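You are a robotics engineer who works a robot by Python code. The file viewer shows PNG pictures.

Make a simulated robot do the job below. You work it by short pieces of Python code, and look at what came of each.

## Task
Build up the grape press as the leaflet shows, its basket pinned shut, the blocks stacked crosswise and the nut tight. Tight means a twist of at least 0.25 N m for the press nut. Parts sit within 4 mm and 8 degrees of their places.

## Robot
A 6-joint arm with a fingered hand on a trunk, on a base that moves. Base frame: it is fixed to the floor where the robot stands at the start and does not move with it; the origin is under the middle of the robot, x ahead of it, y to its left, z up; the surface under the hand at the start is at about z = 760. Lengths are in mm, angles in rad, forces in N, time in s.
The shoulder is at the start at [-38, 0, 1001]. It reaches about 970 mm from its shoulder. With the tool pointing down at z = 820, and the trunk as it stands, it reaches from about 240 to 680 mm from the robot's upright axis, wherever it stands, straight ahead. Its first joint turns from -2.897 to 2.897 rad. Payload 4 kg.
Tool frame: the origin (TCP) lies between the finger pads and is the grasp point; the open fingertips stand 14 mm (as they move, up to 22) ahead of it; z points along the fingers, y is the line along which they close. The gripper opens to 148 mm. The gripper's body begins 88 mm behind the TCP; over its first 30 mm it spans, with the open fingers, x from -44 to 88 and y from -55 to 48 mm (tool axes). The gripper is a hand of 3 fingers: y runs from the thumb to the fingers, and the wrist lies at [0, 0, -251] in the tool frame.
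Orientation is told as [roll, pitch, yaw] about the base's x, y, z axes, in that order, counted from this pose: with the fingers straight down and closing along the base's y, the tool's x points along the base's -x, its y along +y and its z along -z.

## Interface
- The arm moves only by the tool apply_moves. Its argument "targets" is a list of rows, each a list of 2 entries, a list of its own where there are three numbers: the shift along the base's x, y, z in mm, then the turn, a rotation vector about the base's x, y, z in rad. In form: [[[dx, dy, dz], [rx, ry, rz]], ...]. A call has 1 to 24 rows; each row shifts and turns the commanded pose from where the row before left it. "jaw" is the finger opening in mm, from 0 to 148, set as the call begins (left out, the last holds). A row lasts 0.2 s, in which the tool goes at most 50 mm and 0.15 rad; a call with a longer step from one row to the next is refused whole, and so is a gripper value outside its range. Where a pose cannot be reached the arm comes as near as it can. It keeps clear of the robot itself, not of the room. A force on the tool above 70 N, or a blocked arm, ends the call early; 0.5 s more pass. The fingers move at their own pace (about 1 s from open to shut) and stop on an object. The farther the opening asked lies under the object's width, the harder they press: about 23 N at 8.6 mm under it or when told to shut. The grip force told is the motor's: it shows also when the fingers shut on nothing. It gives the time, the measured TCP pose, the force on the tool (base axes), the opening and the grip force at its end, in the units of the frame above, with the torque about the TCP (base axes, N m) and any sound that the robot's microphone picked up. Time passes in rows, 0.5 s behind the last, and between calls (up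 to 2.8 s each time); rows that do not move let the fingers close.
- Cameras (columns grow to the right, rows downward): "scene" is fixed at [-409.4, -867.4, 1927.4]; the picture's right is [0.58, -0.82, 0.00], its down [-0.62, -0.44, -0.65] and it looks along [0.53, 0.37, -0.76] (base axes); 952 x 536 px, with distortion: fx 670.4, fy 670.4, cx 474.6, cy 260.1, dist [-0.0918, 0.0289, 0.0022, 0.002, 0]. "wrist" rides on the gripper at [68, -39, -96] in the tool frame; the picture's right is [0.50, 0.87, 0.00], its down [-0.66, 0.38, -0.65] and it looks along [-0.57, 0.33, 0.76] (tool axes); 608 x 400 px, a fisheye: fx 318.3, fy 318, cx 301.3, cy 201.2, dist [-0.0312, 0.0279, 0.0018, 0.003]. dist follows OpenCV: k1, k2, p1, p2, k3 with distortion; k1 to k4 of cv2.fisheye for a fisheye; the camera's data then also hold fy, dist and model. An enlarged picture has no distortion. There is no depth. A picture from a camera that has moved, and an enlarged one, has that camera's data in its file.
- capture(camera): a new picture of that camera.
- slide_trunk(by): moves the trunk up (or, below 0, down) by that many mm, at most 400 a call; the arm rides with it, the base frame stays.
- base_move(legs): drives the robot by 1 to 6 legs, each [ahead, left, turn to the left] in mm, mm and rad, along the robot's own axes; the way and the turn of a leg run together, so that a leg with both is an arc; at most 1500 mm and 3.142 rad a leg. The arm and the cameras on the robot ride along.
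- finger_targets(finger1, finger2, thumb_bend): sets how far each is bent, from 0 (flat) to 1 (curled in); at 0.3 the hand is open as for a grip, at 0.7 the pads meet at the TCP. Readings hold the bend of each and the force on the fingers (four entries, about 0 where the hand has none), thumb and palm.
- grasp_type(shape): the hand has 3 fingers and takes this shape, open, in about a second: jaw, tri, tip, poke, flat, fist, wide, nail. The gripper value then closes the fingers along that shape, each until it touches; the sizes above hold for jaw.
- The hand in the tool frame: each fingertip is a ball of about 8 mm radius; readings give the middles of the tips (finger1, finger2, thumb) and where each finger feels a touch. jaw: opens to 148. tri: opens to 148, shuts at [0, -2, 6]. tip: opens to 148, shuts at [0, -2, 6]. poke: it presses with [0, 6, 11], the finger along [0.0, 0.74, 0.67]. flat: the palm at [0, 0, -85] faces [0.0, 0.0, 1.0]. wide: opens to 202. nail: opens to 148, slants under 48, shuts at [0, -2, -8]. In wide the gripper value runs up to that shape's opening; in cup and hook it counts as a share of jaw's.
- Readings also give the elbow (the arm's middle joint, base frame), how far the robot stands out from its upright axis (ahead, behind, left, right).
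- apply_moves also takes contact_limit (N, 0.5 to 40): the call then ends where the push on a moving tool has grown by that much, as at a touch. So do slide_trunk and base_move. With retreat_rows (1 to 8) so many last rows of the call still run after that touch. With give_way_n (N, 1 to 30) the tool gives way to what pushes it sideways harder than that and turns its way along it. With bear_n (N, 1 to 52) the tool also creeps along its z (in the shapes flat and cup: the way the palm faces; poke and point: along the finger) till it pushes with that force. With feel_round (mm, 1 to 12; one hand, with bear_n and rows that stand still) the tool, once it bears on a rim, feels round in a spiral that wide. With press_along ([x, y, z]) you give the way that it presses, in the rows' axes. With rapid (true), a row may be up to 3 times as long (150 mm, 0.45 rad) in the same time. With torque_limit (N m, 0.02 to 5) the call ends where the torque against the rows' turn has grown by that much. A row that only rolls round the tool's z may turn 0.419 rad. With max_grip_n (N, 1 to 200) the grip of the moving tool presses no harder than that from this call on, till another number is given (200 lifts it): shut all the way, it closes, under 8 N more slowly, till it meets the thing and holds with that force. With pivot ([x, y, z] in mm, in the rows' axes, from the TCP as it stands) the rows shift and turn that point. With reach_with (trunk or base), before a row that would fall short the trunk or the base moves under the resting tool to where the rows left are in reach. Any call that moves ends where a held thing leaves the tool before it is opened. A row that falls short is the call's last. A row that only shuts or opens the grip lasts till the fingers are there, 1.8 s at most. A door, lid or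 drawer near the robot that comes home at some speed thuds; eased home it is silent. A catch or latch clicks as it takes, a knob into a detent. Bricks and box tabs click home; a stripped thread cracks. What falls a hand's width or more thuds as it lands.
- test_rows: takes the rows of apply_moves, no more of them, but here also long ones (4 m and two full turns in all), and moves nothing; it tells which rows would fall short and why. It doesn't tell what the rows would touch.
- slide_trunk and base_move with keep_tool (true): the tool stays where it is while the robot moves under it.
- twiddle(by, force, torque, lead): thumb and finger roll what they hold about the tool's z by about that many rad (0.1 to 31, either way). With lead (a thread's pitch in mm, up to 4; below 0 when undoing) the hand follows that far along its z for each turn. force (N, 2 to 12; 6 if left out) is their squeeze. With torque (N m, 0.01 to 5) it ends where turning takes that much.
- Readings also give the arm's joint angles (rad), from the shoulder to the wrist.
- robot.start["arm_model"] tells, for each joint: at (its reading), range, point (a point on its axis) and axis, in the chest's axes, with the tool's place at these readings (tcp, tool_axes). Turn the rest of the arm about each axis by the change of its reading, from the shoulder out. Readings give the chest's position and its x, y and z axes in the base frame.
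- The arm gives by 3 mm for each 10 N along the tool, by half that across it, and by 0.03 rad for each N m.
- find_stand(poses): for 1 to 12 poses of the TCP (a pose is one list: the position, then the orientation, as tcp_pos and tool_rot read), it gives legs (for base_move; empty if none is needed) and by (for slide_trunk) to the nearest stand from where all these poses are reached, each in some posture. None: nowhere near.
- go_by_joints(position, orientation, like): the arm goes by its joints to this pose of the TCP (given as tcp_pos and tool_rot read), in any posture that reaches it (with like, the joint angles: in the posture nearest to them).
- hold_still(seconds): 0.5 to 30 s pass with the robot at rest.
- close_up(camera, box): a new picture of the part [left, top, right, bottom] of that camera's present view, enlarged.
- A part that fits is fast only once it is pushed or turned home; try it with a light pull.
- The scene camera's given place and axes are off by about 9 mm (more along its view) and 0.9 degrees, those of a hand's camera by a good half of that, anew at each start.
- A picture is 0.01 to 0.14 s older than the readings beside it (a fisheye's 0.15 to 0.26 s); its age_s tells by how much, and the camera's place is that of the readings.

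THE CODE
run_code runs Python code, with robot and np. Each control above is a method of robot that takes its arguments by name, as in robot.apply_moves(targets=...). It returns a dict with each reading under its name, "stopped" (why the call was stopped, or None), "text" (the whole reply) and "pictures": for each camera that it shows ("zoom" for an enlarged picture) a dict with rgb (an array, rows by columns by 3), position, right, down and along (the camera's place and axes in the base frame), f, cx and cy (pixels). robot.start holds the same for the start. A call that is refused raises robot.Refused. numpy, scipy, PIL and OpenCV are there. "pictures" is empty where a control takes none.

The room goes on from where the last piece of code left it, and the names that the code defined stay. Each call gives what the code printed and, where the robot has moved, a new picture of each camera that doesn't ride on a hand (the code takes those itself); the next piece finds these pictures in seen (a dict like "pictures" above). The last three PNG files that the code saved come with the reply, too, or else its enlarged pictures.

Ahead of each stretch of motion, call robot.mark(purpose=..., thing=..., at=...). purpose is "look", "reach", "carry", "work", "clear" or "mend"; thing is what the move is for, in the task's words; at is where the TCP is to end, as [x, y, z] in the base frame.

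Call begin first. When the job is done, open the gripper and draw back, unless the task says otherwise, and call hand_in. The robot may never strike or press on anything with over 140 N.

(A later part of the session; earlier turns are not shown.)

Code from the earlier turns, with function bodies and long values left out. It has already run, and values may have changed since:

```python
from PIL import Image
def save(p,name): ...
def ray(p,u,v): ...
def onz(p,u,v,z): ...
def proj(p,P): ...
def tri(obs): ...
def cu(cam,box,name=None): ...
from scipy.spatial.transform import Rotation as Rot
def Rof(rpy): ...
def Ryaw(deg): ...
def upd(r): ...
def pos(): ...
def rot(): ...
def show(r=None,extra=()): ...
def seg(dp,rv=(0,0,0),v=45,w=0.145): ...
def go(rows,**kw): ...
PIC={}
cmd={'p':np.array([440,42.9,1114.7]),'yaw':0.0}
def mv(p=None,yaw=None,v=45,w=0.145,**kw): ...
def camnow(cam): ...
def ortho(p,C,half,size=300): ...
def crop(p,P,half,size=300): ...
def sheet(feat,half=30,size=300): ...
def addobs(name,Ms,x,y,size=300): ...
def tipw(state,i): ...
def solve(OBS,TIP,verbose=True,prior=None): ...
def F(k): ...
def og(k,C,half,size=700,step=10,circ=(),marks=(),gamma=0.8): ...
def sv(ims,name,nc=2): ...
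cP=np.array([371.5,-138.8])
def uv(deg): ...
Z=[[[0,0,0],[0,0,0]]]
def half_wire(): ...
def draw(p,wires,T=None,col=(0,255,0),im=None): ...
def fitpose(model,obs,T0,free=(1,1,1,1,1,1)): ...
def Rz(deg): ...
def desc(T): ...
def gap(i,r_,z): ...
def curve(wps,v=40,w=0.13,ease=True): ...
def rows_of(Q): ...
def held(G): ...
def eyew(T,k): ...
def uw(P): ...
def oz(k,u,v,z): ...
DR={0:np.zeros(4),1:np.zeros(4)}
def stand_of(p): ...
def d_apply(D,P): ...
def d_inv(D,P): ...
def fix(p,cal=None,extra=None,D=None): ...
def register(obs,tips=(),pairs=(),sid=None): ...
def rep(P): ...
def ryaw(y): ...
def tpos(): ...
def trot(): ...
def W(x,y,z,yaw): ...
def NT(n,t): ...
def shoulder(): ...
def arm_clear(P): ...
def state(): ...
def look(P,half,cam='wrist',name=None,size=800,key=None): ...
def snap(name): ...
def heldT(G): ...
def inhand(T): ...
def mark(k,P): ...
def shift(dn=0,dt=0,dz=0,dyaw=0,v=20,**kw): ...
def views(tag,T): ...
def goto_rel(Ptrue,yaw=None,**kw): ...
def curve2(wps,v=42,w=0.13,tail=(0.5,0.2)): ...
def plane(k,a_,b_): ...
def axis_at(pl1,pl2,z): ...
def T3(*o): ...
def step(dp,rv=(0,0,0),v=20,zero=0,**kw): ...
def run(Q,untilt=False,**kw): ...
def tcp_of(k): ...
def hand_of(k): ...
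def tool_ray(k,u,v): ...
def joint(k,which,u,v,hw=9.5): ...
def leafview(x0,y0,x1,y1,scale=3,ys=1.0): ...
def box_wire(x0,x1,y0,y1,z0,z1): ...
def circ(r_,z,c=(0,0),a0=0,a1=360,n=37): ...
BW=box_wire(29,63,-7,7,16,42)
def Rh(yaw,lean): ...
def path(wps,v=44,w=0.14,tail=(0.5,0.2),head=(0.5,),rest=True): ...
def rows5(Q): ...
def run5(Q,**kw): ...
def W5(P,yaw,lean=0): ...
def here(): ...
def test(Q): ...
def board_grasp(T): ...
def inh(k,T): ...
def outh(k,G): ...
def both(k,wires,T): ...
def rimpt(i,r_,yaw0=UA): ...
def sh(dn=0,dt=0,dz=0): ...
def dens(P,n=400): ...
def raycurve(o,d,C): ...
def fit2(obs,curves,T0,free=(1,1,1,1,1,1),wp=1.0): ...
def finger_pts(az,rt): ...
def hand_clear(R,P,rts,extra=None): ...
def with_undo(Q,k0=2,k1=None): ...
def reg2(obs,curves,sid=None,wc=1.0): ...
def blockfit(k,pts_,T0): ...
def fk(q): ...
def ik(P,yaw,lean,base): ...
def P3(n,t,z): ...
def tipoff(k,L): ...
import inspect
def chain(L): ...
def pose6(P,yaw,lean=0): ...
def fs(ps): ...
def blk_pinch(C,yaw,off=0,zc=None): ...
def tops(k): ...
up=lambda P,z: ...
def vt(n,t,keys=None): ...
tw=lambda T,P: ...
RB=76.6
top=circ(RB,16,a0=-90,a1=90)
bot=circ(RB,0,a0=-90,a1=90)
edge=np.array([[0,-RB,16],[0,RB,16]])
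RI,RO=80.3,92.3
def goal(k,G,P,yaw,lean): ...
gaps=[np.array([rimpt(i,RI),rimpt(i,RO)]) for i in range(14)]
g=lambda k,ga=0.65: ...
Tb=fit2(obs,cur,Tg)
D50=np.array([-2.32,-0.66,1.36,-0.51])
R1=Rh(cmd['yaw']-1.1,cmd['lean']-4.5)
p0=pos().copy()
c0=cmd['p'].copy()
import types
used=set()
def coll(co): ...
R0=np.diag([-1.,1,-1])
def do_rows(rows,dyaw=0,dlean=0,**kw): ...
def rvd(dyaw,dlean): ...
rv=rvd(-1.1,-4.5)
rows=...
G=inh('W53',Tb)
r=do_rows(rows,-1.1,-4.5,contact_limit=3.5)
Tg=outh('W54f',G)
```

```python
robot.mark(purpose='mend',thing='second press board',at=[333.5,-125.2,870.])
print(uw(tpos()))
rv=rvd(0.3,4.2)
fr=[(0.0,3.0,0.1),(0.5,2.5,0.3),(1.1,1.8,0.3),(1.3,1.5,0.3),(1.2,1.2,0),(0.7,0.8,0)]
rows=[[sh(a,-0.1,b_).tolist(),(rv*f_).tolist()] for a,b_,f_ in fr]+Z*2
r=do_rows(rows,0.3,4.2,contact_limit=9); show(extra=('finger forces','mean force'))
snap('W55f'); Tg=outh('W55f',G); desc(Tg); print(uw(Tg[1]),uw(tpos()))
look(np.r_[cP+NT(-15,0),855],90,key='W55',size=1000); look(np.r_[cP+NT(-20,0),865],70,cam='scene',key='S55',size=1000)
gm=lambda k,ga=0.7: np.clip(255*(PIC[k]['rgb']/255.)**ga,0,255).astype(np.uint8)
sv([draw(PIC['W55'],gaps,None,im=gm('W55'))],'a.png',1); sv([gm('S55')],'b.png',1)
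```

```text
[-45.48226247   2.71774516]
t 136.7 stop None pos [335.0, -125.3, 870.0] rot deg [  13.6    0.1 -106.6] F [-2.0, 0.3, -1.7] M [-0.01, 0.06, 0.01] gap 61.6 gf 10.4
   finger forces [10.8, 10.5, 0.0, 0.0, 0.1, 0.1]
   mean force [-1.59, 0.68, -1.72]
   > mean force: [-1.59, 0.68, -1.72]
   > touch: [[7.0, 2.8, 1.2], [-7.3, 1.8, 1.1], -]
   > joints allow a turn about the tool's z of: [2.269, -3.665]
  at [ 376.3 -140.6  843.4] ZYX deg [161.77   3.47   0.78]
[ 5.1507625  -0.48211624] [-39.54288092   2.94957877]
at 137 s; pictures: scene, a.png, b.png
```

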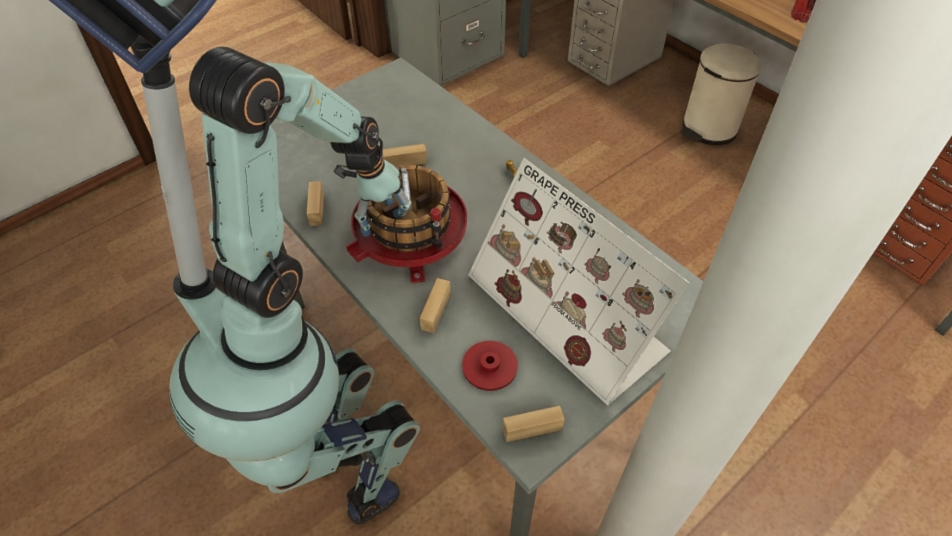

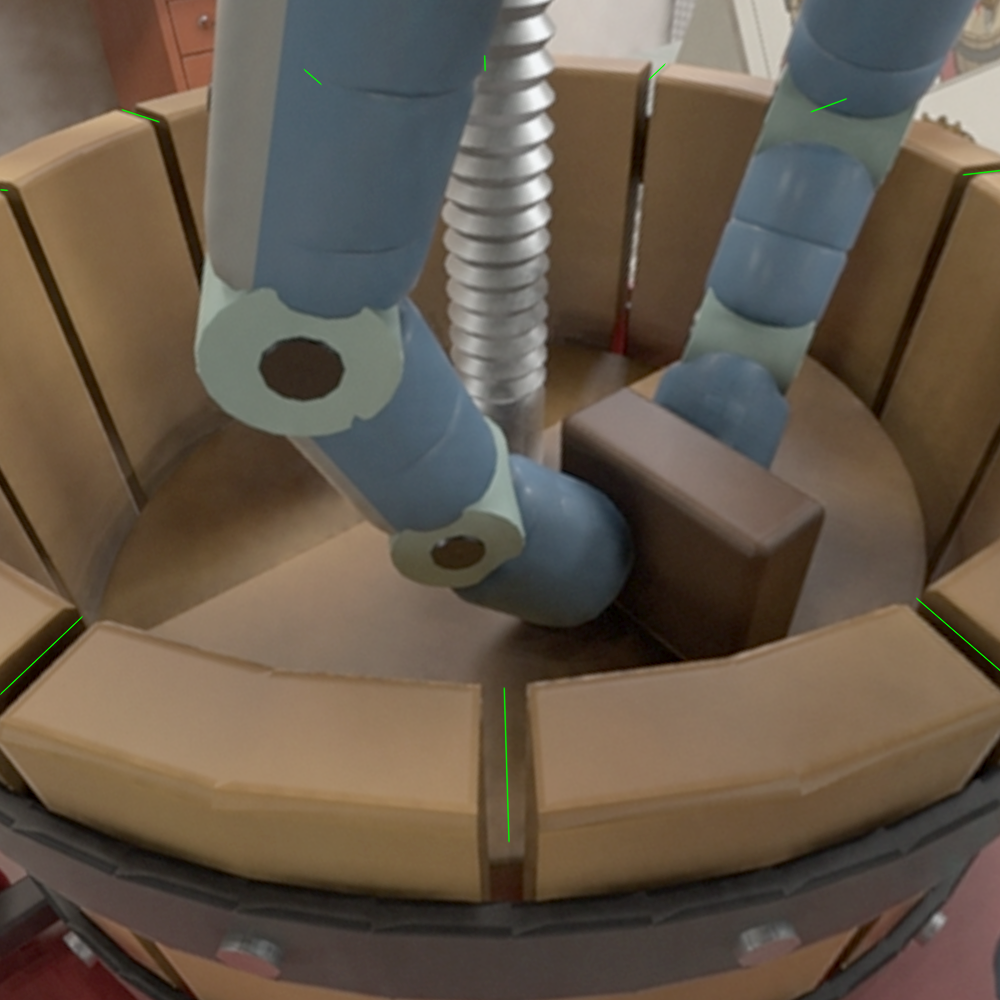

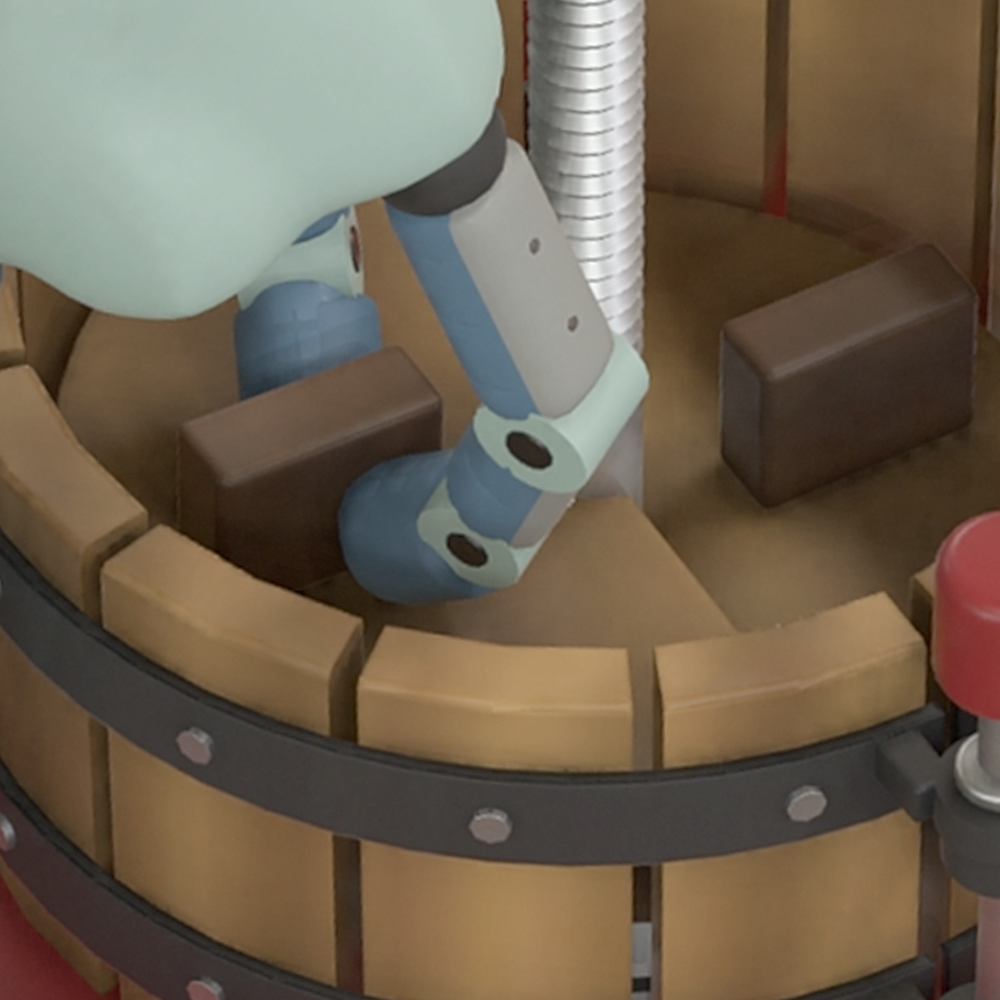

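```python
reg2([(rimpt(1,RI),'W55',88,617),(rimpt(2,RI),'W55',505,686),(rimpt(3,RI),'W55',917,598),(rimpt(11,RI),'W55',157,120),(rimpt(12,RI),'W55',8,190),(rimpt(8,RI),'W55',646,78),(rimpt(6,RI),'W55',963,173)],[])
Tg=outh('W55',G)
obs=[([29,-7,42],'W55',562,423),([29,7,42],'W55',626,387),([63,7,42],'W55',827,508),([63,-7,42],'W55',758,553)]
cur=[(edge,'W55',[(150,630),(365,520),(548,428),(660,369)]),(top,'W55',[(810,357),(880,420),(915,490),(926,570),(506,862)]),([[29,-7,16],[63,-7,16]],'W55',[(620,607),(685,657)])]
obsS=[([63,-7,42],'S55',179,427),([63,7,42],'S55',219,478),([29,-7,42],'S55',397,343),([29,7,42],'S55',442,397),([0,10,16],'S55',630,497)]
curS=[(edge,'S55',[(735,630)]),(top,'S55',[(90,315),(58,400)]),(bot,'S55',[(643,866)])]
Tb=fit2(obs+obsS,cur+curS,Tg); desc(Tb); print(uw(Tb[1]))
Tw=fit2(obs,cur,Tg); desc(Tw); print(uw(Tw[1]))
for T_ in (Tb,Tw):
  for P in ([0,-76,0],[0,76,0],[76.6,0,0],[76.6,0,16],[0,0,16]): 
    w=tw(T_,P); print(P,uw(w).round(1),w[2].round(1))
sv([draw(PIC['W55'],BW,Tb),draw(PIC['S55'],BW,Tb)],'a.png'); Image.open('a.png').resize((1800,900),Image.LANCZOS).save('a.png')
```

```text
drift [-3.28 -0.78  0.46 -0.8 ] pts [0.3 0.2 0.2 0.2 0.2 0.3 0.2] curves []
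pts [1.4 0.3 0.9 0.9 1.1 1.  0.6 0.8 1.5] curves [ 0.2 -0.3 -1.1 -1.2  0.9  0.6  0.9  0.3  0.6  0.5  0.7 -1.2  1.1  1.   6. ]
  at [ 373.2 -137.6  838.8] ZYX deg [162.91  -3.02   0.92]
[1.31038686 1.63680415]
pts [0.6 0.8 0.7 0.2] curves [-0.  -0.1 -0.4 -0.2 -0.2 -0.2  0.4  0.2 -0.2  0.1  0.3]
  at [ 373.3 -138.7  837.7] ZYX deg [162.88  -2.84  -0.  ]
[1.68262998 0.53802943]
[0, -76, 0] [ 3.3 77.6] 837.6
[0, 76, 0] [ -0.7 -74.3] 840.0
[76.6, 0, 0] [-75.1   3.8] 842.9
[76.6, 0, 16] [-74.3   4. ] 858.8
[0, 0, 16] [2.2 1.9] 854.8
[0, -76, 0] [ 3.8 76.5] 837.7
[0, 76, 0] [ -0.4 -75.4] 837.7
[76.6, 0, 0] [-74.8   2.7] 841.5
[76.6, 0, 16] [-74.    2.7] 857.5
[0, 0, 16] [2.5 0.5] 853.7
at 137 s; pictures: a.png
```

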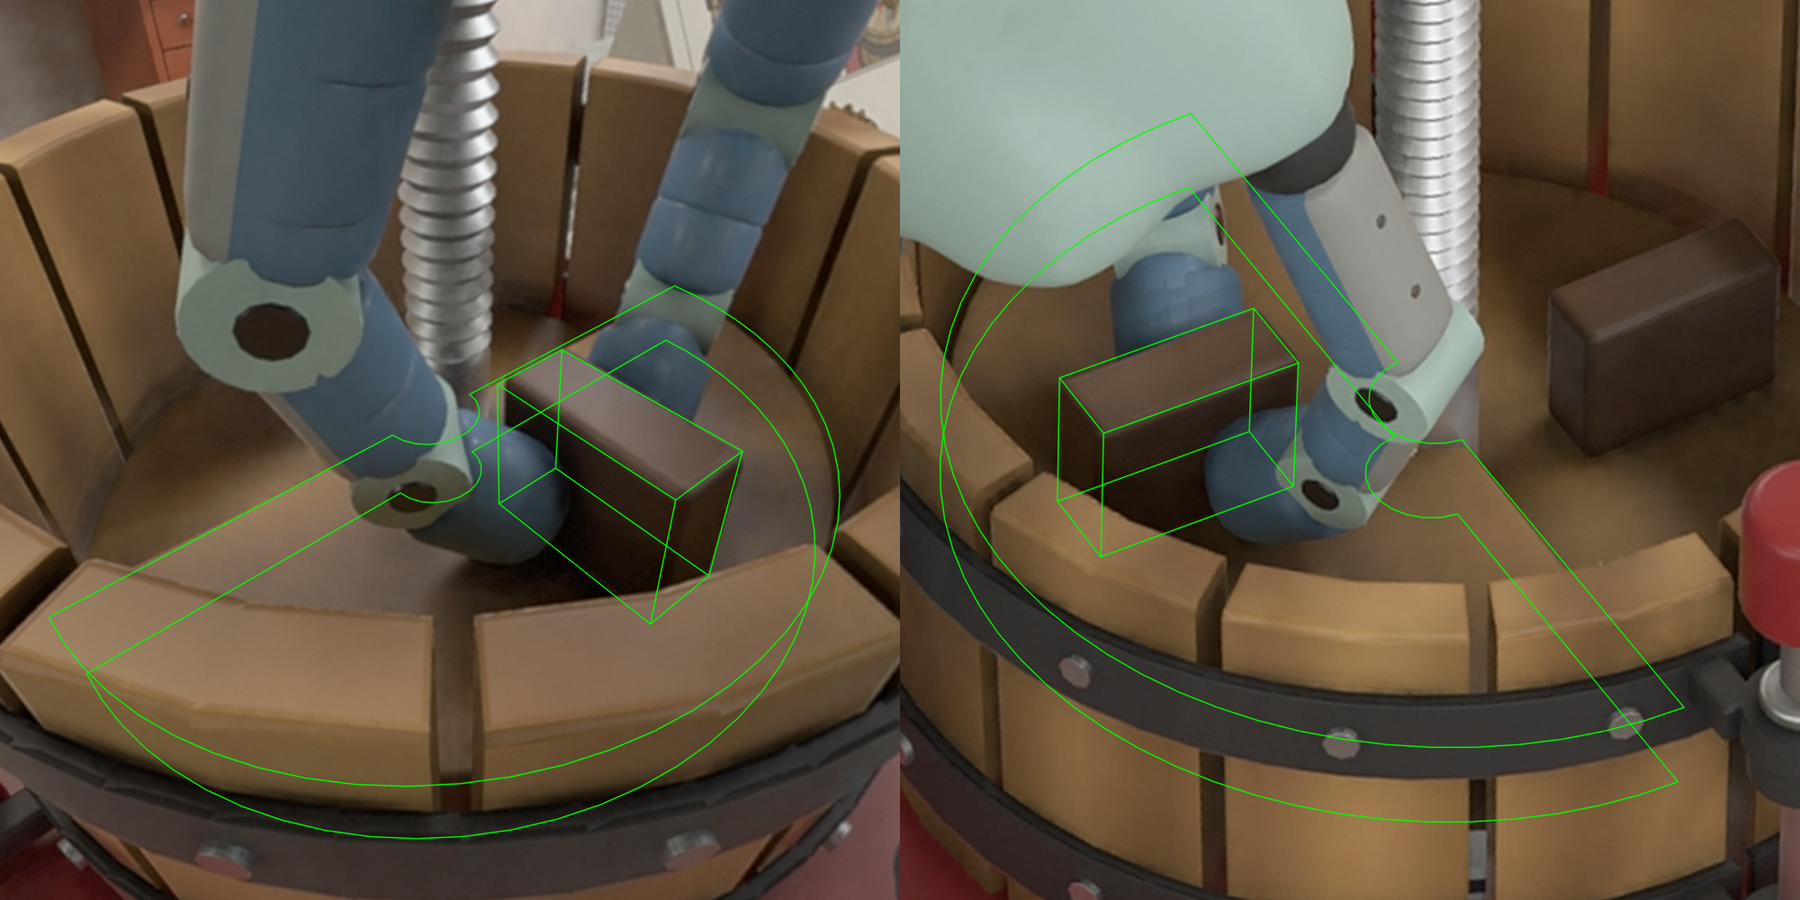

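```python
G=inh('W55',Tb)
robot.mark(purpose='carry',thing='second press board',at=[329.5,-124.,847.])
rv=rvd(-0.4,-2.0); zr=[0,0,0]
rows=[[sh(-2.2,0.1,0.5).tolist(),(rv*0.5).tolist()],[sh(-2.0,0.1,0).tolist(),(rv*0.5).tolist()],[sh(-0.5,0,-1).tolist(),zr]]+[[[0,0,-1.5],zr]]*4+[[[0,0,-2.5],zr]]*5+[[sh(-0.5,0,-1.5).tolist(),zr]]*3+Z
r=do_rows(rows,-0.4,-2.0,contact_limit=4.5); show(extra=('finger forces',))
snap('W56f'); Tg=outh('W56f',G); desc(Tg); print(uw(Tg[1]),uw(tpos()))
look(np.r_[cP+NT(-15,0),845],90,key='W56',size=900); look(np.r_[cP+NT(-10,0),855],80,cam='scene',key='S56',size=900)
sv([draw(PIC['W56'],BW,Tg),draw(PIC['S56'],BW,Tg)],'a.png')
```

```text
t 139.5 stop stopped in row 11: the force on the tool changed by as much as was asked; the commanded pose now lies on the row's line, as far along as the tool got pos [329.9, -125.7, 859.6] rot deg [  11.9    0.2 -107.1] F [-1.3, 1.3, 1.2] M [0.01, -0.03, 0.02] gap 61.5 gf 11.7
   finger forces [11.5, 10.7, 0.1, 0.0, 0.0, 0.1]
   > touch: [[6.5, 1.3, 1.6], [-6.9, 1.8, 1.3], -]
   > joints allow a turn about the tool's z of: [2.269, -3.665]
   > stopped in row 11: the force on the tool changed by as much as was asked; the commanded pose now lies on the row's line, as far along as the tool got
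  at [ 366.3 -137.2  827.7] ZYX deg [162.46  -4.74   0.74]
[-5.47377508  0.11211614] [-44.43557097   1.46114152]
at 139 s; pictures: scene, a.png
```

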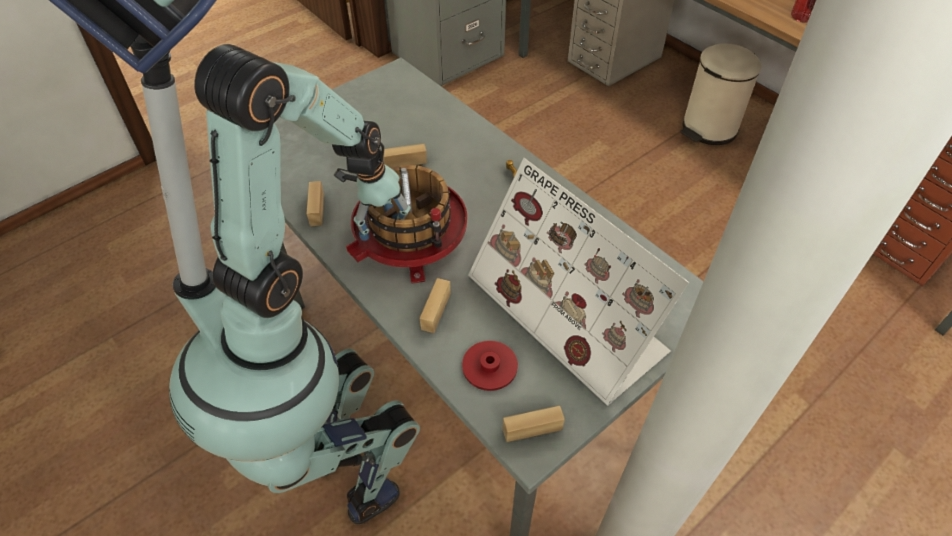

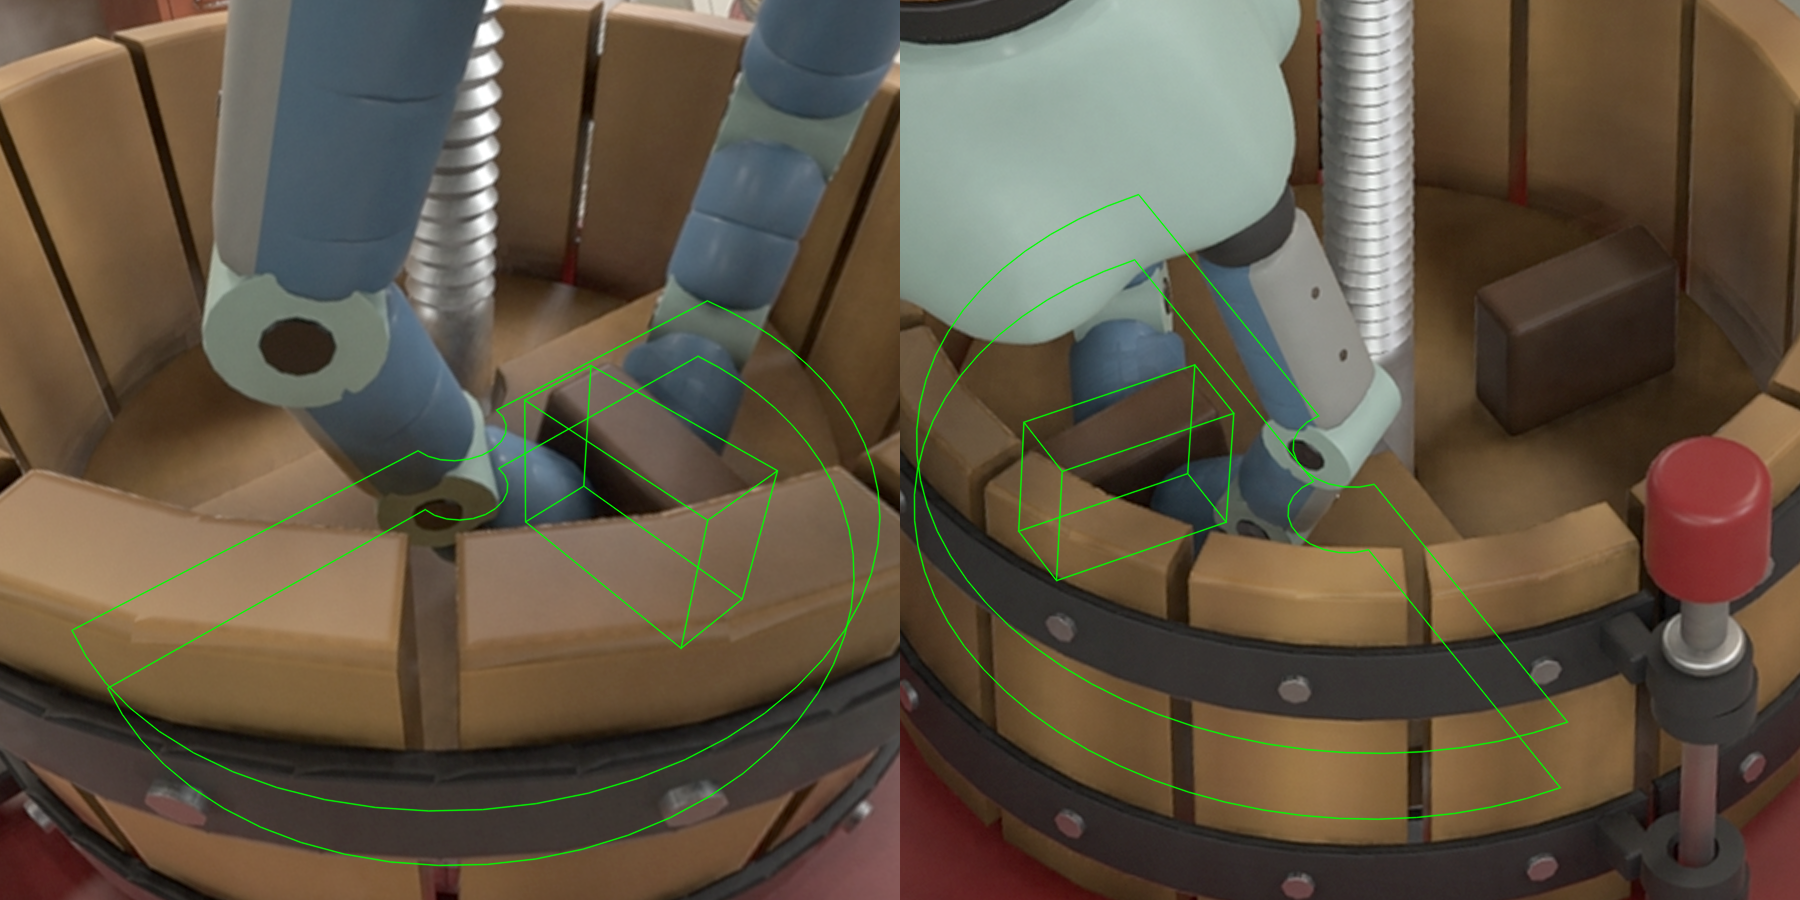

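```python
pinch=G[0].T@(np.array([0,2.2,1.3])-G[1]); print('pinch in board',pinch.round(1))
th=np.radians(15); pn=-8-((pinch[0]-10)*np.cos(th)-(pinch[2]-16)*np.sin(th)); print('pinch n at -15',pn,' at -3:',-8-((pinch[0]-10)*np.cos(.052)-(pinch[2]-16)*np.sin(.052)))
Rt,Pt=hand_of('W55'); print('pinch n in W55',uw(Pt+Rt@[0,2.2,1.3]))
dn=(pn-(-8-((pinch[0]-10)*np.cos(.052)-(pinch[2]-16)*np.sin(.052))))+4.9; print('dn',dn)
print(hand_clear(Rh(-107,15),np.r_[cP+NT(-44.4+dn,1.5),880],(13,13,73)))
robot.mark(purpose='mend',thing='second press board',at=[338.8,-128.,880.])
rv=rvd(0,3.0)
fr=[(0,4,0.2),(0.16,4,0.3),(0.22,4,0.3),(0.24,3.5,0.2),(0.22,2.5,0),(0.16,2,0)]
rows=[[sh(a*dn,-0.1,b_).tolist(),(rv*f_).tolist()] for a,b_,f_ in fr]+Z*2
assert 7<dn<11
r=do_rows(rows,0,3.0,contact_limit=9); show(extra=('finger forces',))
snap('W57f'); print(uw(tpos()))
look(np.r_[cP+NT(-15,0),860],90,key='W57',size=1000); look(np.r_[cP+NT(-20,0),868],75,cam='scene',key='S57',size=1000)
sv([draw(PIC['W57'],gaps,None,im=gm('W57'))],'a.png',1); sv([gm('S57')],'b.png',1)
```

```text
pinch in board [40.   1.5 30. ]
pinch n at -15 -33.35674989345318  at -3: -37.224712478841596
pinch n in W55 [-37.09280255   1.70142356]
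dn 8.76796258538842
{'f1': {'sp': 14}, 'f2': {'sp': 13}, 'th': {'wall': 3}, 'palm': {'sp': 7}, 'cam': {}}
t 141.3 stop None pos [339.6, -129.0, 879.7] rot deg [  14.5    0.2 -107.3] F [-0.6, 0.8, -2.2] M [0.01, 0.03, 0.0] gap 61.5 gf 10.5
   finger forces [10.6, 10.5, 0.0, 0.1, 0.0, 0.0]
   > mean force: [-1.23, 0.59, -1.33]
   > touch: [[7.0, 2.4, 0.8], [-7.0, 1.9, 1.0], -]
   > joints allow a turn about the tool's z of: [2.269, -3.665]
[-34.21572573   0.72986634]
at 141 s; pictures: scene, a.png, b.png
```

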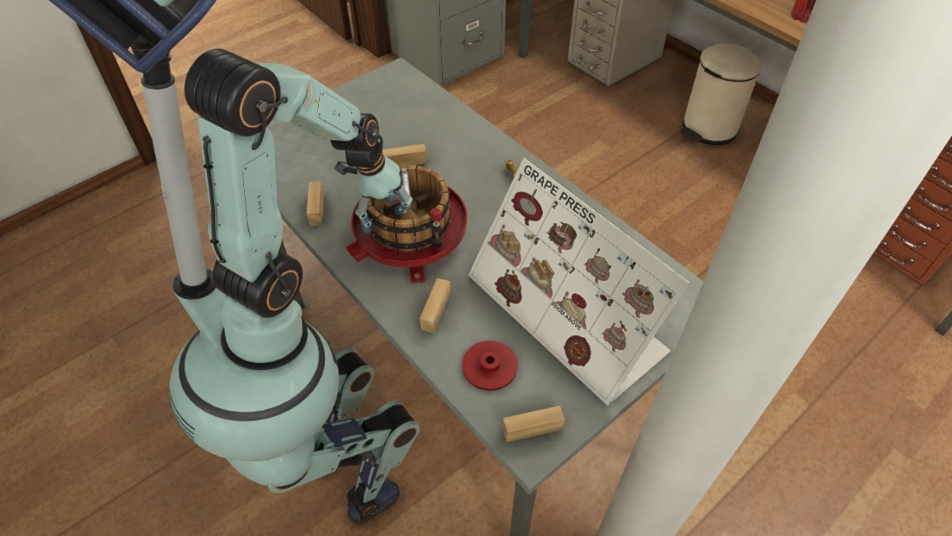

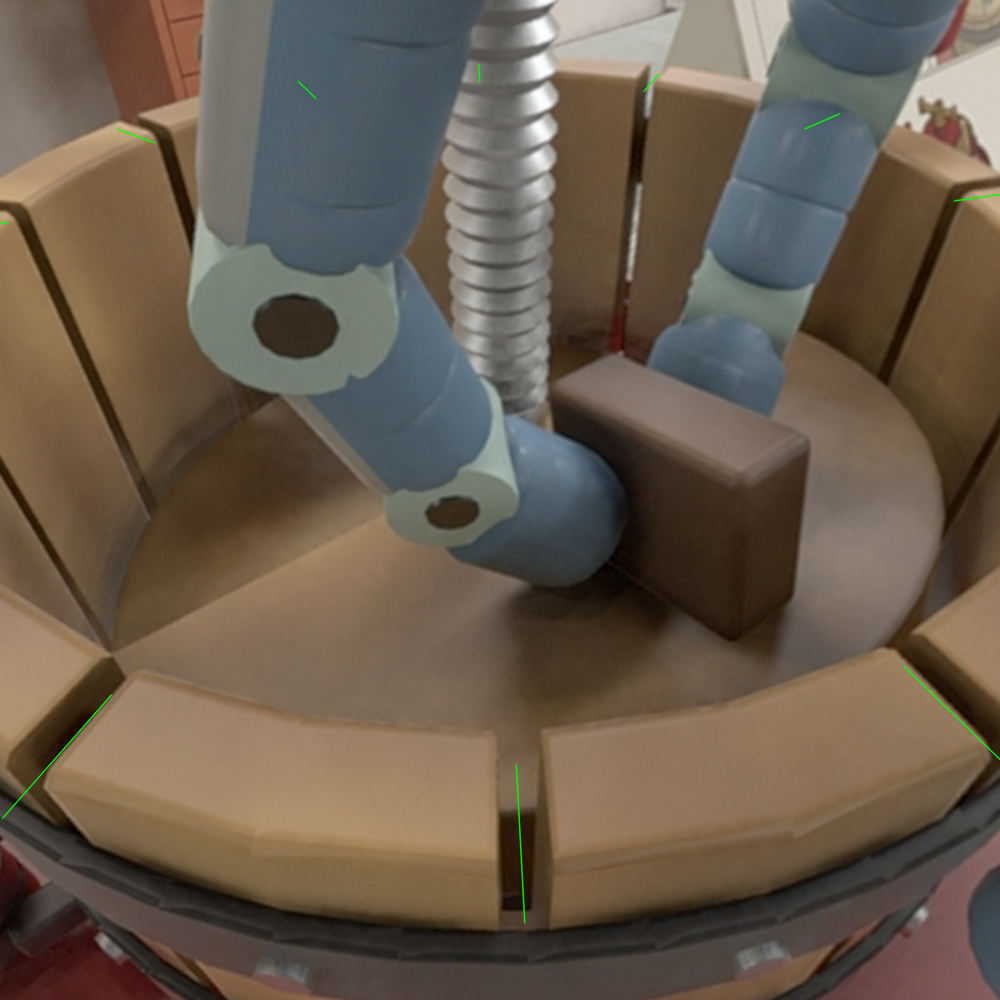

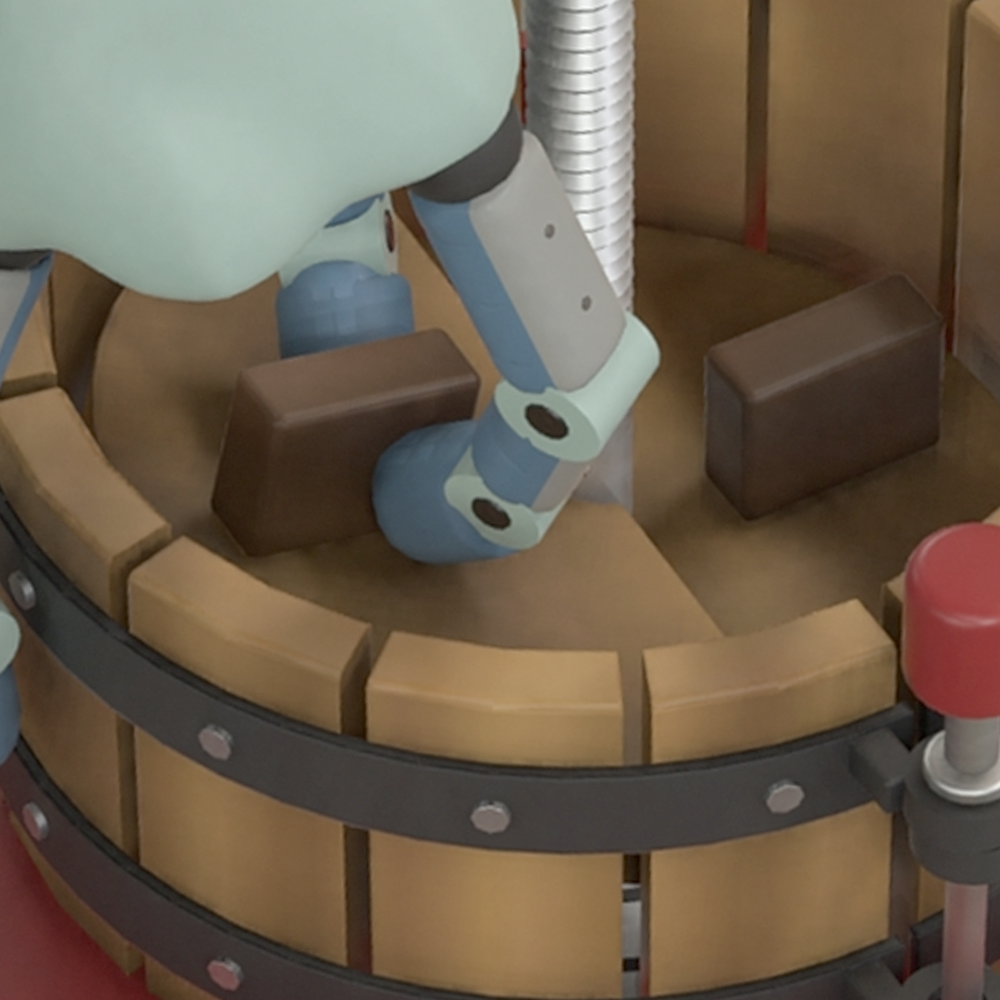

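```python
reg2([(rimpt(1,RI),'W57',122,664),(rimpt(2,RI),'W57',520,731),(rimpt(3,RI),'W57',902,642),(rimpt(11,RI),'W57',160,131),(rimpt(12,RI),'W57',15,206),(rimpt(8,RI),'W57',645,80),(rimpt(6,RI),'W57',956,186)],[])
Tg=outh('W57',G)
obs=[([29,-7,42],'W57',552,384),([29,7,42],'W57',617,351),([63,7,42],'W57',811,438),([63,-7,42],'W57',736,483),([63,-7,16],'W57',734,642),([63,7,16],'W57',795,598)]
cur=[(edge,'W57',[(115,652),(250,583),(385,515)]),(top,'W57',[(810,333),(880,382),(930,452),(944,510),(925,590),(895,637),(520,810)])]
obsS=[([63,-7,42],'S57',241,371),([63,7,42],'S57',279,413),([29,-7,42],'S57',441,326),([29,7,42],'S57',482,378),([63,-7,16],'S57',210,508),([63,7,16],'S57',249,558),([0,10,16],'S57',619,503)]
curS=[(edge,'S57',[(722,635),(400,218),(480,333)]),(top,'S57',[(123,292),(96,370)])]
Tb=fit2(obs+obsS,cur+curS,Tg); desc(Tb); print(uw(Tb[1]))
Tw=fit2(obs,cur,Tb); desc(Tw); print(uw(Tw[1]))
for T_ in (Tb,Tw):
  for P in ([0,-76,0],[0,76,0],[76.6,0,0],[76.6,0,16],[0,0,16]): 
    w=tw(T_,P); print(P,uw(w).round(1),w[2].round(1))
G=inh('W57',Tb); print('pinch',(G[0].T@(np.array([0,2.2,1.0])-G[1])).round(1),uw(hand_of('W57')[1]),hand_of('W57')[1][2])
sv([draw(PIC['W57'],BW,Tb),draw(PIC['S57'],BW,Tb)],'a.png'); Image.open('a.png').resize((1800,900),Image.LANCZOS).save('a.png')
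```

```text
drift [-3.65  1.48 -0.87 -0.66] pts [0.3 0.  0.5 0.1 0.4 0.3 0.2] curves []
pts [1.9 0.9 1.4 0.9 0.6 1.2 0.9 2.2 1.3 1.7 1.1 0.9 0.3] curves [ 0.1 -0.2 -0.7 -0.3  0.9  1.1  0.2 -0.5 -0.8 -0.1 -0.2 -0.  -1.1  0.6  0.8]
  at [ 369.8 -138.1  841. ] ZYX deg [161.57 -13.11   0.23]
[-1.84651211  0.24224884]
pts [1.5 1.  0.6 0.3 0.4 0.9] curves [-0.  -0.3 -0.8 -0.5  0.4  0.6  0.1 -0.3 -0.5  0.1]
  at [ 370.2 -138.9  840.7] ZYX deg [161.89 -11.88  -0.02]
[-1.21487162 -0.42004972]
[0, -76, 0] [ 1.9 76.1] 840.7
[0, 76, 0] [ -5.6 -75.7] 841.3
[76.6, 0, 0] [-76.3   4.1] 858.3
[76.6, 0, 16] [-72.7   4. ] 873.9
[0, 0, 16] [1.8 0.1] 856.5
[0, -76, 0] [ 2.2 75.5] 840.8
[0, 76, 0] [ -4.7 -76.3] 840.7
[76.6, 0, 0] [-76.   3.] 856.5
[76.6, 0, 16] [-72.8   2.9] 872.1
[0, 0, 16] [ 2.1 -0.6] 856.4
pinch [39.9  1.1 30.1] [-36.32623047   0.96327498] 879.7848620154721
at 141 s; pictures: a.png
```

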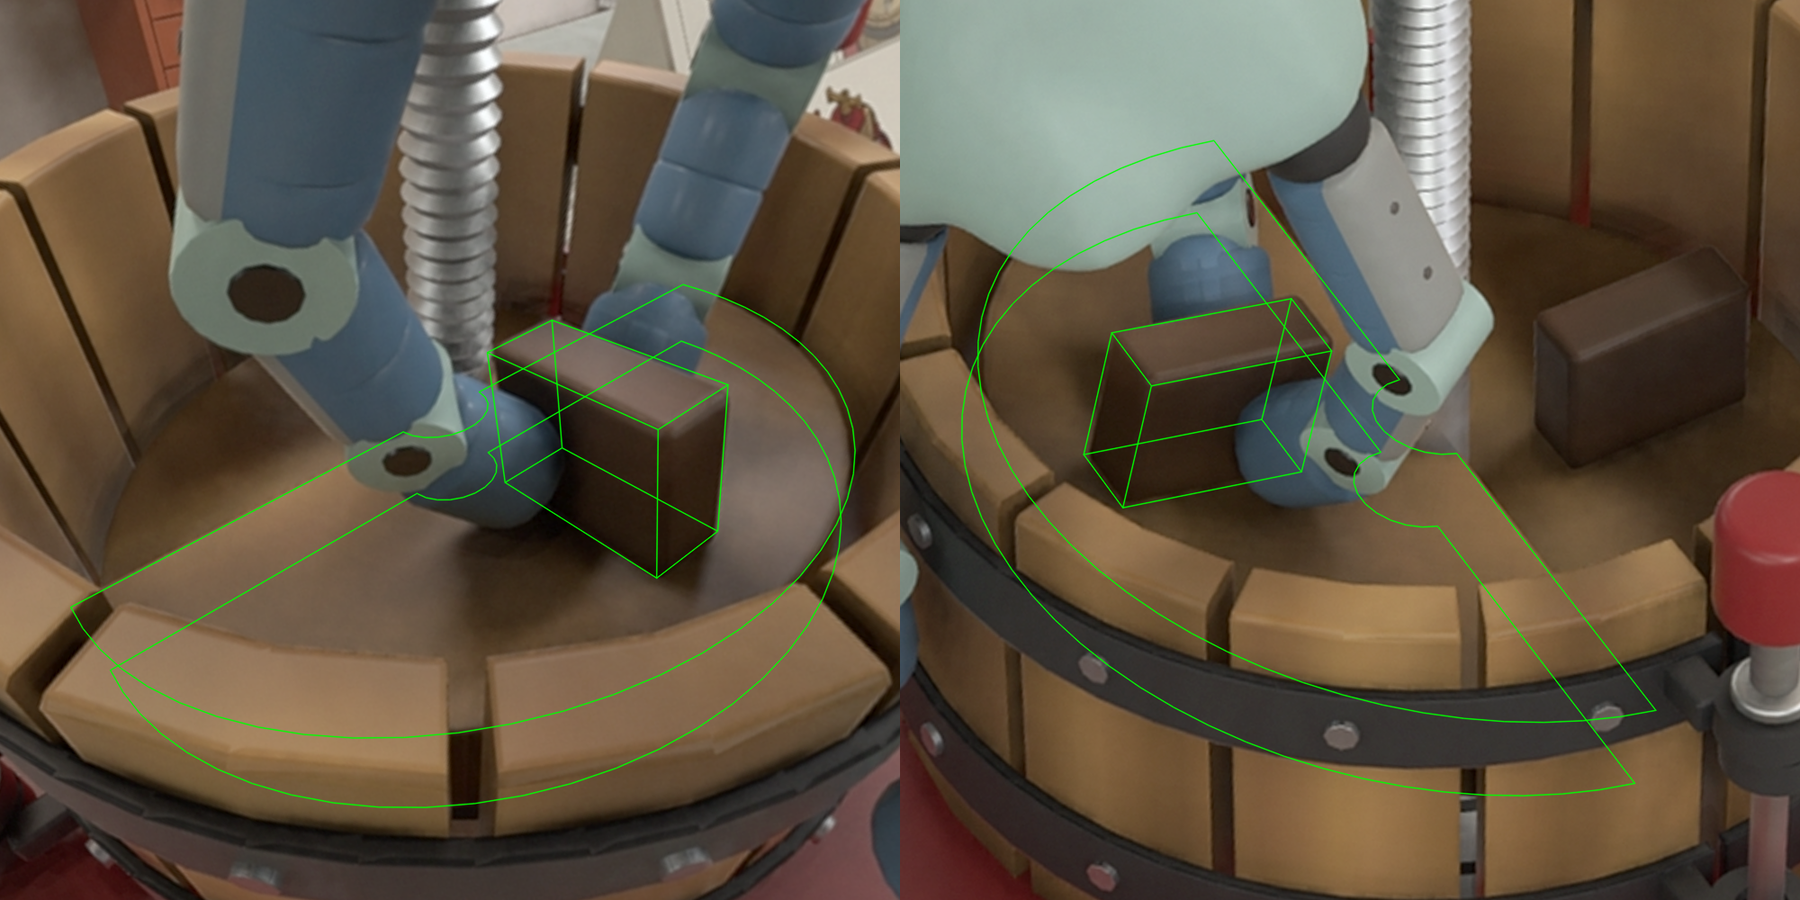

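```python
robot.mark(purpose='carry',thing='second press board',at=[330.5,-126.,846.5])
rv=rvd(0.8,-1.5)
rows=[[sh(-1.6,-0.3,0).tolist(),(rv*0.6).tolist()],[sh(-1.3,-0.2,-1.5).tolist(),(rv*0.4).tolist()],[sh(-0.2,0,-2.5).tolist(),zr]]+[[[0,0,-3.],zr]]*6+[[sh(-0.3,0,-2).tolist(),zr]]+[[sh(-1.3,0,-2.2).tolist(),zr]]*4+[[sh(-0.4,0,-1).tolist(),zr]]+Z
print(np.sum([q[0] for q in rows],0))
r=do_rows(rows,0.8,-1.5,contact_limit=5); show(extra=('finger forces',))
snap('W58f'); print(uw(tpos()))
Tf=(Rz(162.5),np.r_[cP+NT(-2.7,0),816])
look(np.r_[cP+NT(-15,0),845],90,key='W58',size=900); look(np.r_[cP+NT(-10,0),855],80,cam='scene',key='S58',size=900)
sv([draw(PIC['W58'],BW,Tf),draw(PIC['S58'],BW,Tf)],'a.png')
```

```text
[ -8.82777217   1.82220703 -33.8       ]
t 143.4 stop stopped in row 8: the force on the tool changed by as much as was asked; the commanded pose now lies on the row's line, as far along as the tool got pos [334.9, -127.5, 866.9] rot deg [  13.3   -0.1 -106.7] F [-1.3, -0.2, -0.6] M [0.0, -0.02, 0.03] gap 61.2 gf 11.6
   finger forces [10.7, 11.0, 0.0, 0.0, 0.0, 0.0]
   > touch: [[7.2, 2.6, 0.8], [-7.0, 2.6, 0.4], -]
   > joints allow a turn about the tool's z of: [2.269, -3.665]
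   > stopped in row 8: the force on the tool changed by as much as was asked; the commanded pose now lies on the row's line, as far along as the tool got
[-40.49017415   2.79383952]
at 143 s; pictures: scene, a.png
```

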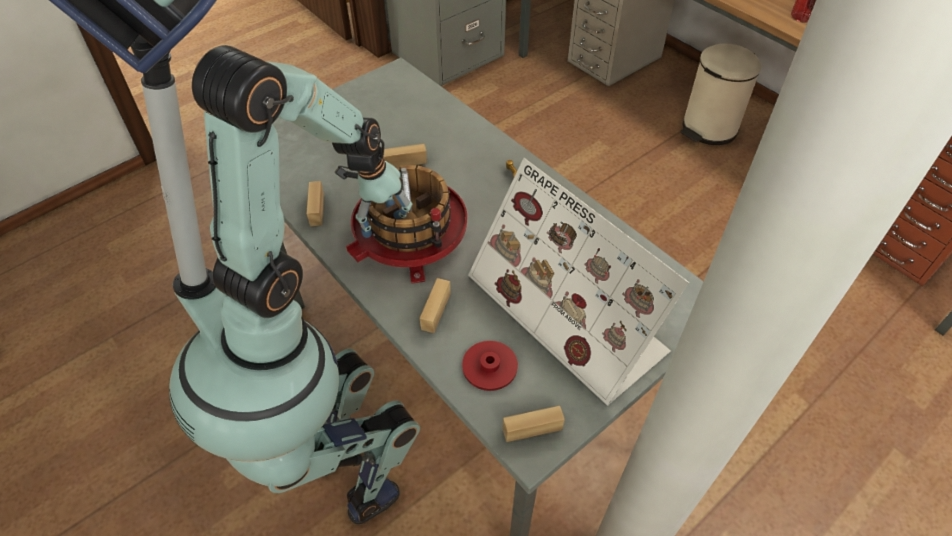

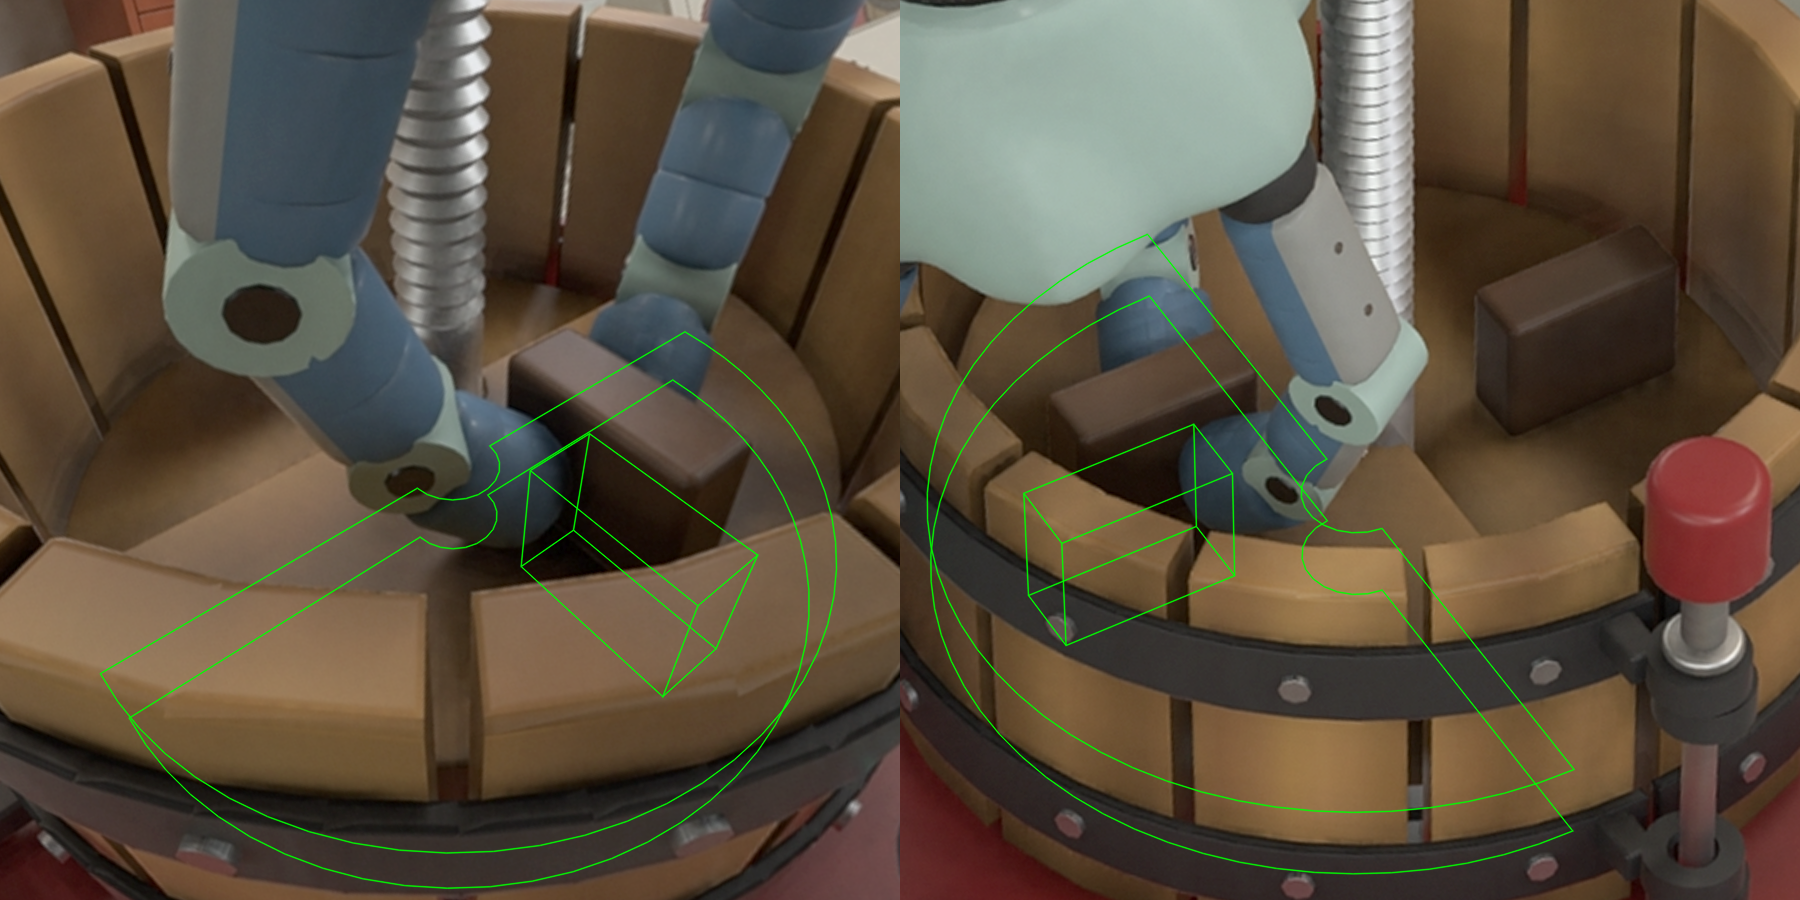

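```python
def fitD(views):
    # per-picture registrations of the wrist pictures
    pass
PIC['W50x']=dict(PIC['W50']); PIC['W50x']['state']=dict(PIC['W50']['state']); PIC['W50x']['state']['stand']='w50'; DR['w50']=D50
PIC['W57x']=dict(PIC['W57']); PIC['W57x']['state']=dict(PIC['W57']['state']); PIC['W57x']['state']['stand']='w57'; DR['w57']=DR[3].copy()
T1=(Rz(-17.5),np.r_[cP+NT(-1.5,2),816])
bedge=np.array([[0,-RB,0],[0,RB,0]])
obs=[([29,7,42],'W43',525,462),([29,-7,42],'W43',475,487),([63,-7,42],'W43',562,622),([63,7,42],'W43',610,590),([63,-7,16],'W43',552,645),([0,RB,16],'W43',678,303),([0,-RB,16],'W43',168,567),([0,-10,16],'W43',400,448),([0,10,16],'W43',473,407),
 ([29,-7,42],'S53z',686,246),([63,-7,42],'S53z',954,128),([29,7,42],'S53z',626,176),([63,7,42],'S53z',893,63),([29,-7,16],'S53z',686,410),([63,-7,16],'S53z',950,303),([29,7,16],'S53z',626,345),([0,-10,16],'S50',718.3,1078.3)]
cur=[(edge,'S50',[(507.3,811.7),(583.3,909.3),(656,1001.7)]),(bedge,'S50',[(511.7,875),(583.3,968.3),(655,1056.7)]),(edge,'W50x',[(300,884),(374,845.7)]),(bedge,'W50x',[(320,901.7),(400,859.3)]),
 (top,'W57x',[(115,635),(128,565),(165,487),(225,435),(275,402)]),(top,'S53z',[(530,8),(620,18),(700,38),(800,68)]),(top,'W43',[(715,370),(731,450),(722,540),(680,635)])]
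T1=fit2(obs,cur,T1); desc(T1); print(uw(T1[1]))
for P in ([0,-76,16],[0,0,16],[0,76,16],[76.6,0,16]):
    w=tw(T1,P); print(P,uw(w).round(1),w[2].round(1))
reg2([(rimpt(1,RI),'W58',42,532),(rimpt(2,RI),'W58',449,593),(rimpt(3,RI),'W58',845,510),(rimpt(11,RI),'W58',105,56),(rimpt(8,RI),'W58',580,17),(rimpt(6,RI),'W58',882,105)],[])
Tg=outh('W58',G)
obs=[([29,-7,42],'W58',508,361),([29,7,42],'W58',570,328),([63,7,42],'W58',752,440),([63,-7,42],'W58',688,483),([0,10,16],'W58',483,372),([0,10,16],'S58',499,447),([63,-7,42],'S58',150,397),([63,7,42],'S58',187,446),([29,-7,42],'S58',325,328),([29,7,42],'S58',360,373)]
cur=[(edge,'W58',[(130,553),(325,452),(590,315)]),(top,'W58',[(735,297),(800,365),(833,440),(453,763)]),(edge,'S58',[(578,535)]),(top,'S58',[(85,297),(62,345)])]
Tb=fit2(obs,cur,Tg); desc(Tb); print(uw(Tb[1]))
for P in ([0,-76,0],[0,0,0],[0,76,0],[76.6,0,0]):
    w=tw(Tb,P); print(P,uw(w).round(1),w[2].round(1))
```

```text
pts [1.5 1.6 0.4 1.1 1.8 0.9 0.5 1.1 1.4 0.6 1.1 0.2 0.4 1.3 0.7 0.2 1.9] curves [-0.8 -0.5 -0.2 -0.5 -0.1 -0.3  0.1 -0.1  0.1 -0.2  2.2  1.6  0.3  1.5  1.7 -0.1 -0.3 -0.1 -0.6 -0.4  0.2 -0.3 -2.5]
  at [ 371.  -136.6  817.5] ZYX deg [-17.19  -0.08  -1.29]
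[-1.10385513  1.98485778]
[0, -76, 16] [ -3.4 -73.6] 835.2
[0, 0, 16] [-1.1  2.3] 833.5
[0, 76, 16] [ 1.1 78.3] 831.8
[76.6, 0, 16] [75.5  0.1] 833.6
drift [-4.41 -0.63 -0.08 -0.8 ] pts [0.7 0.2 0.7 0.8 0.1 0.3] curves []
pts [0.7 0.4 0.6 0.4 2.4 1.6 0.5 0.4 1.  1.7] curves [-0.8 -0.6 -0.3 -0.1  1.1  1.5  0.6  0.2  0.6  0.4]
  at [ 372.4 -139.8  834.6] ZYX deg [161.91  -2.79  -0.25]
[ 1.10857672 -0.70069482]
[0, -76, 0] [ 4.5 75.2] 834.9
[0, 0, 0] [ 1.1 -0.7] 834.6
[0, 76, 0] [ -2.3 -76.6] 834.3
[76.6, 0, 0] [-75.3   2.8] 838.3
at 143 s; pictures: none, as the robot has not moved
```

```python
cs=[(cP,r_) for r_ in (8,65.5,77,80)]
ln=[np.array([np.r_[cP+NT(0,-85),816],np.r_[cP+NT(0,85),816]])]
sv([og('W43',np.r_[cP,816],92,size=900,circ=cs,marks=ln,gamma=0.7),og('W43',np.r_[cP,833],92,size=900,circ=cs,marks=ln,gamma=0.7)],'a.png')
print([k for k in PIC if k[0]=='W' and k[1] in '23'])
```

```text
['W2', 'W2press', 'W2mid', 'W2B', 'W2eyeR', 'W2eyeL', 'W2nut', 'W2disc', 'W2b1', 'W2far', 'W3', 'W3A', 'W3eyeR', 'W3eyeL', 'W3press', 'W3b1', 'W3b2', 'W20f', 'W20', 'W20nut', 'W20p2', 'W20p1', 'W20t', 'W21', 'W22', 'W23', 'W24f', 'W24', 'W24b', 'W25', 'W26', 'W28', 'W29f', 'W29', 'W29b', 'W29e', 'W30', 'W30b', 'W30e', 'W31', 'W32', 'W33f', 'W33', 'W34f', 'W34', 'W35f', 'W35', 'W36', 'W37f', 'W37', 'W38f', 'W38', 'W39f', 'W39', 'W39b']
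at 143 s; pictures: a.png
```

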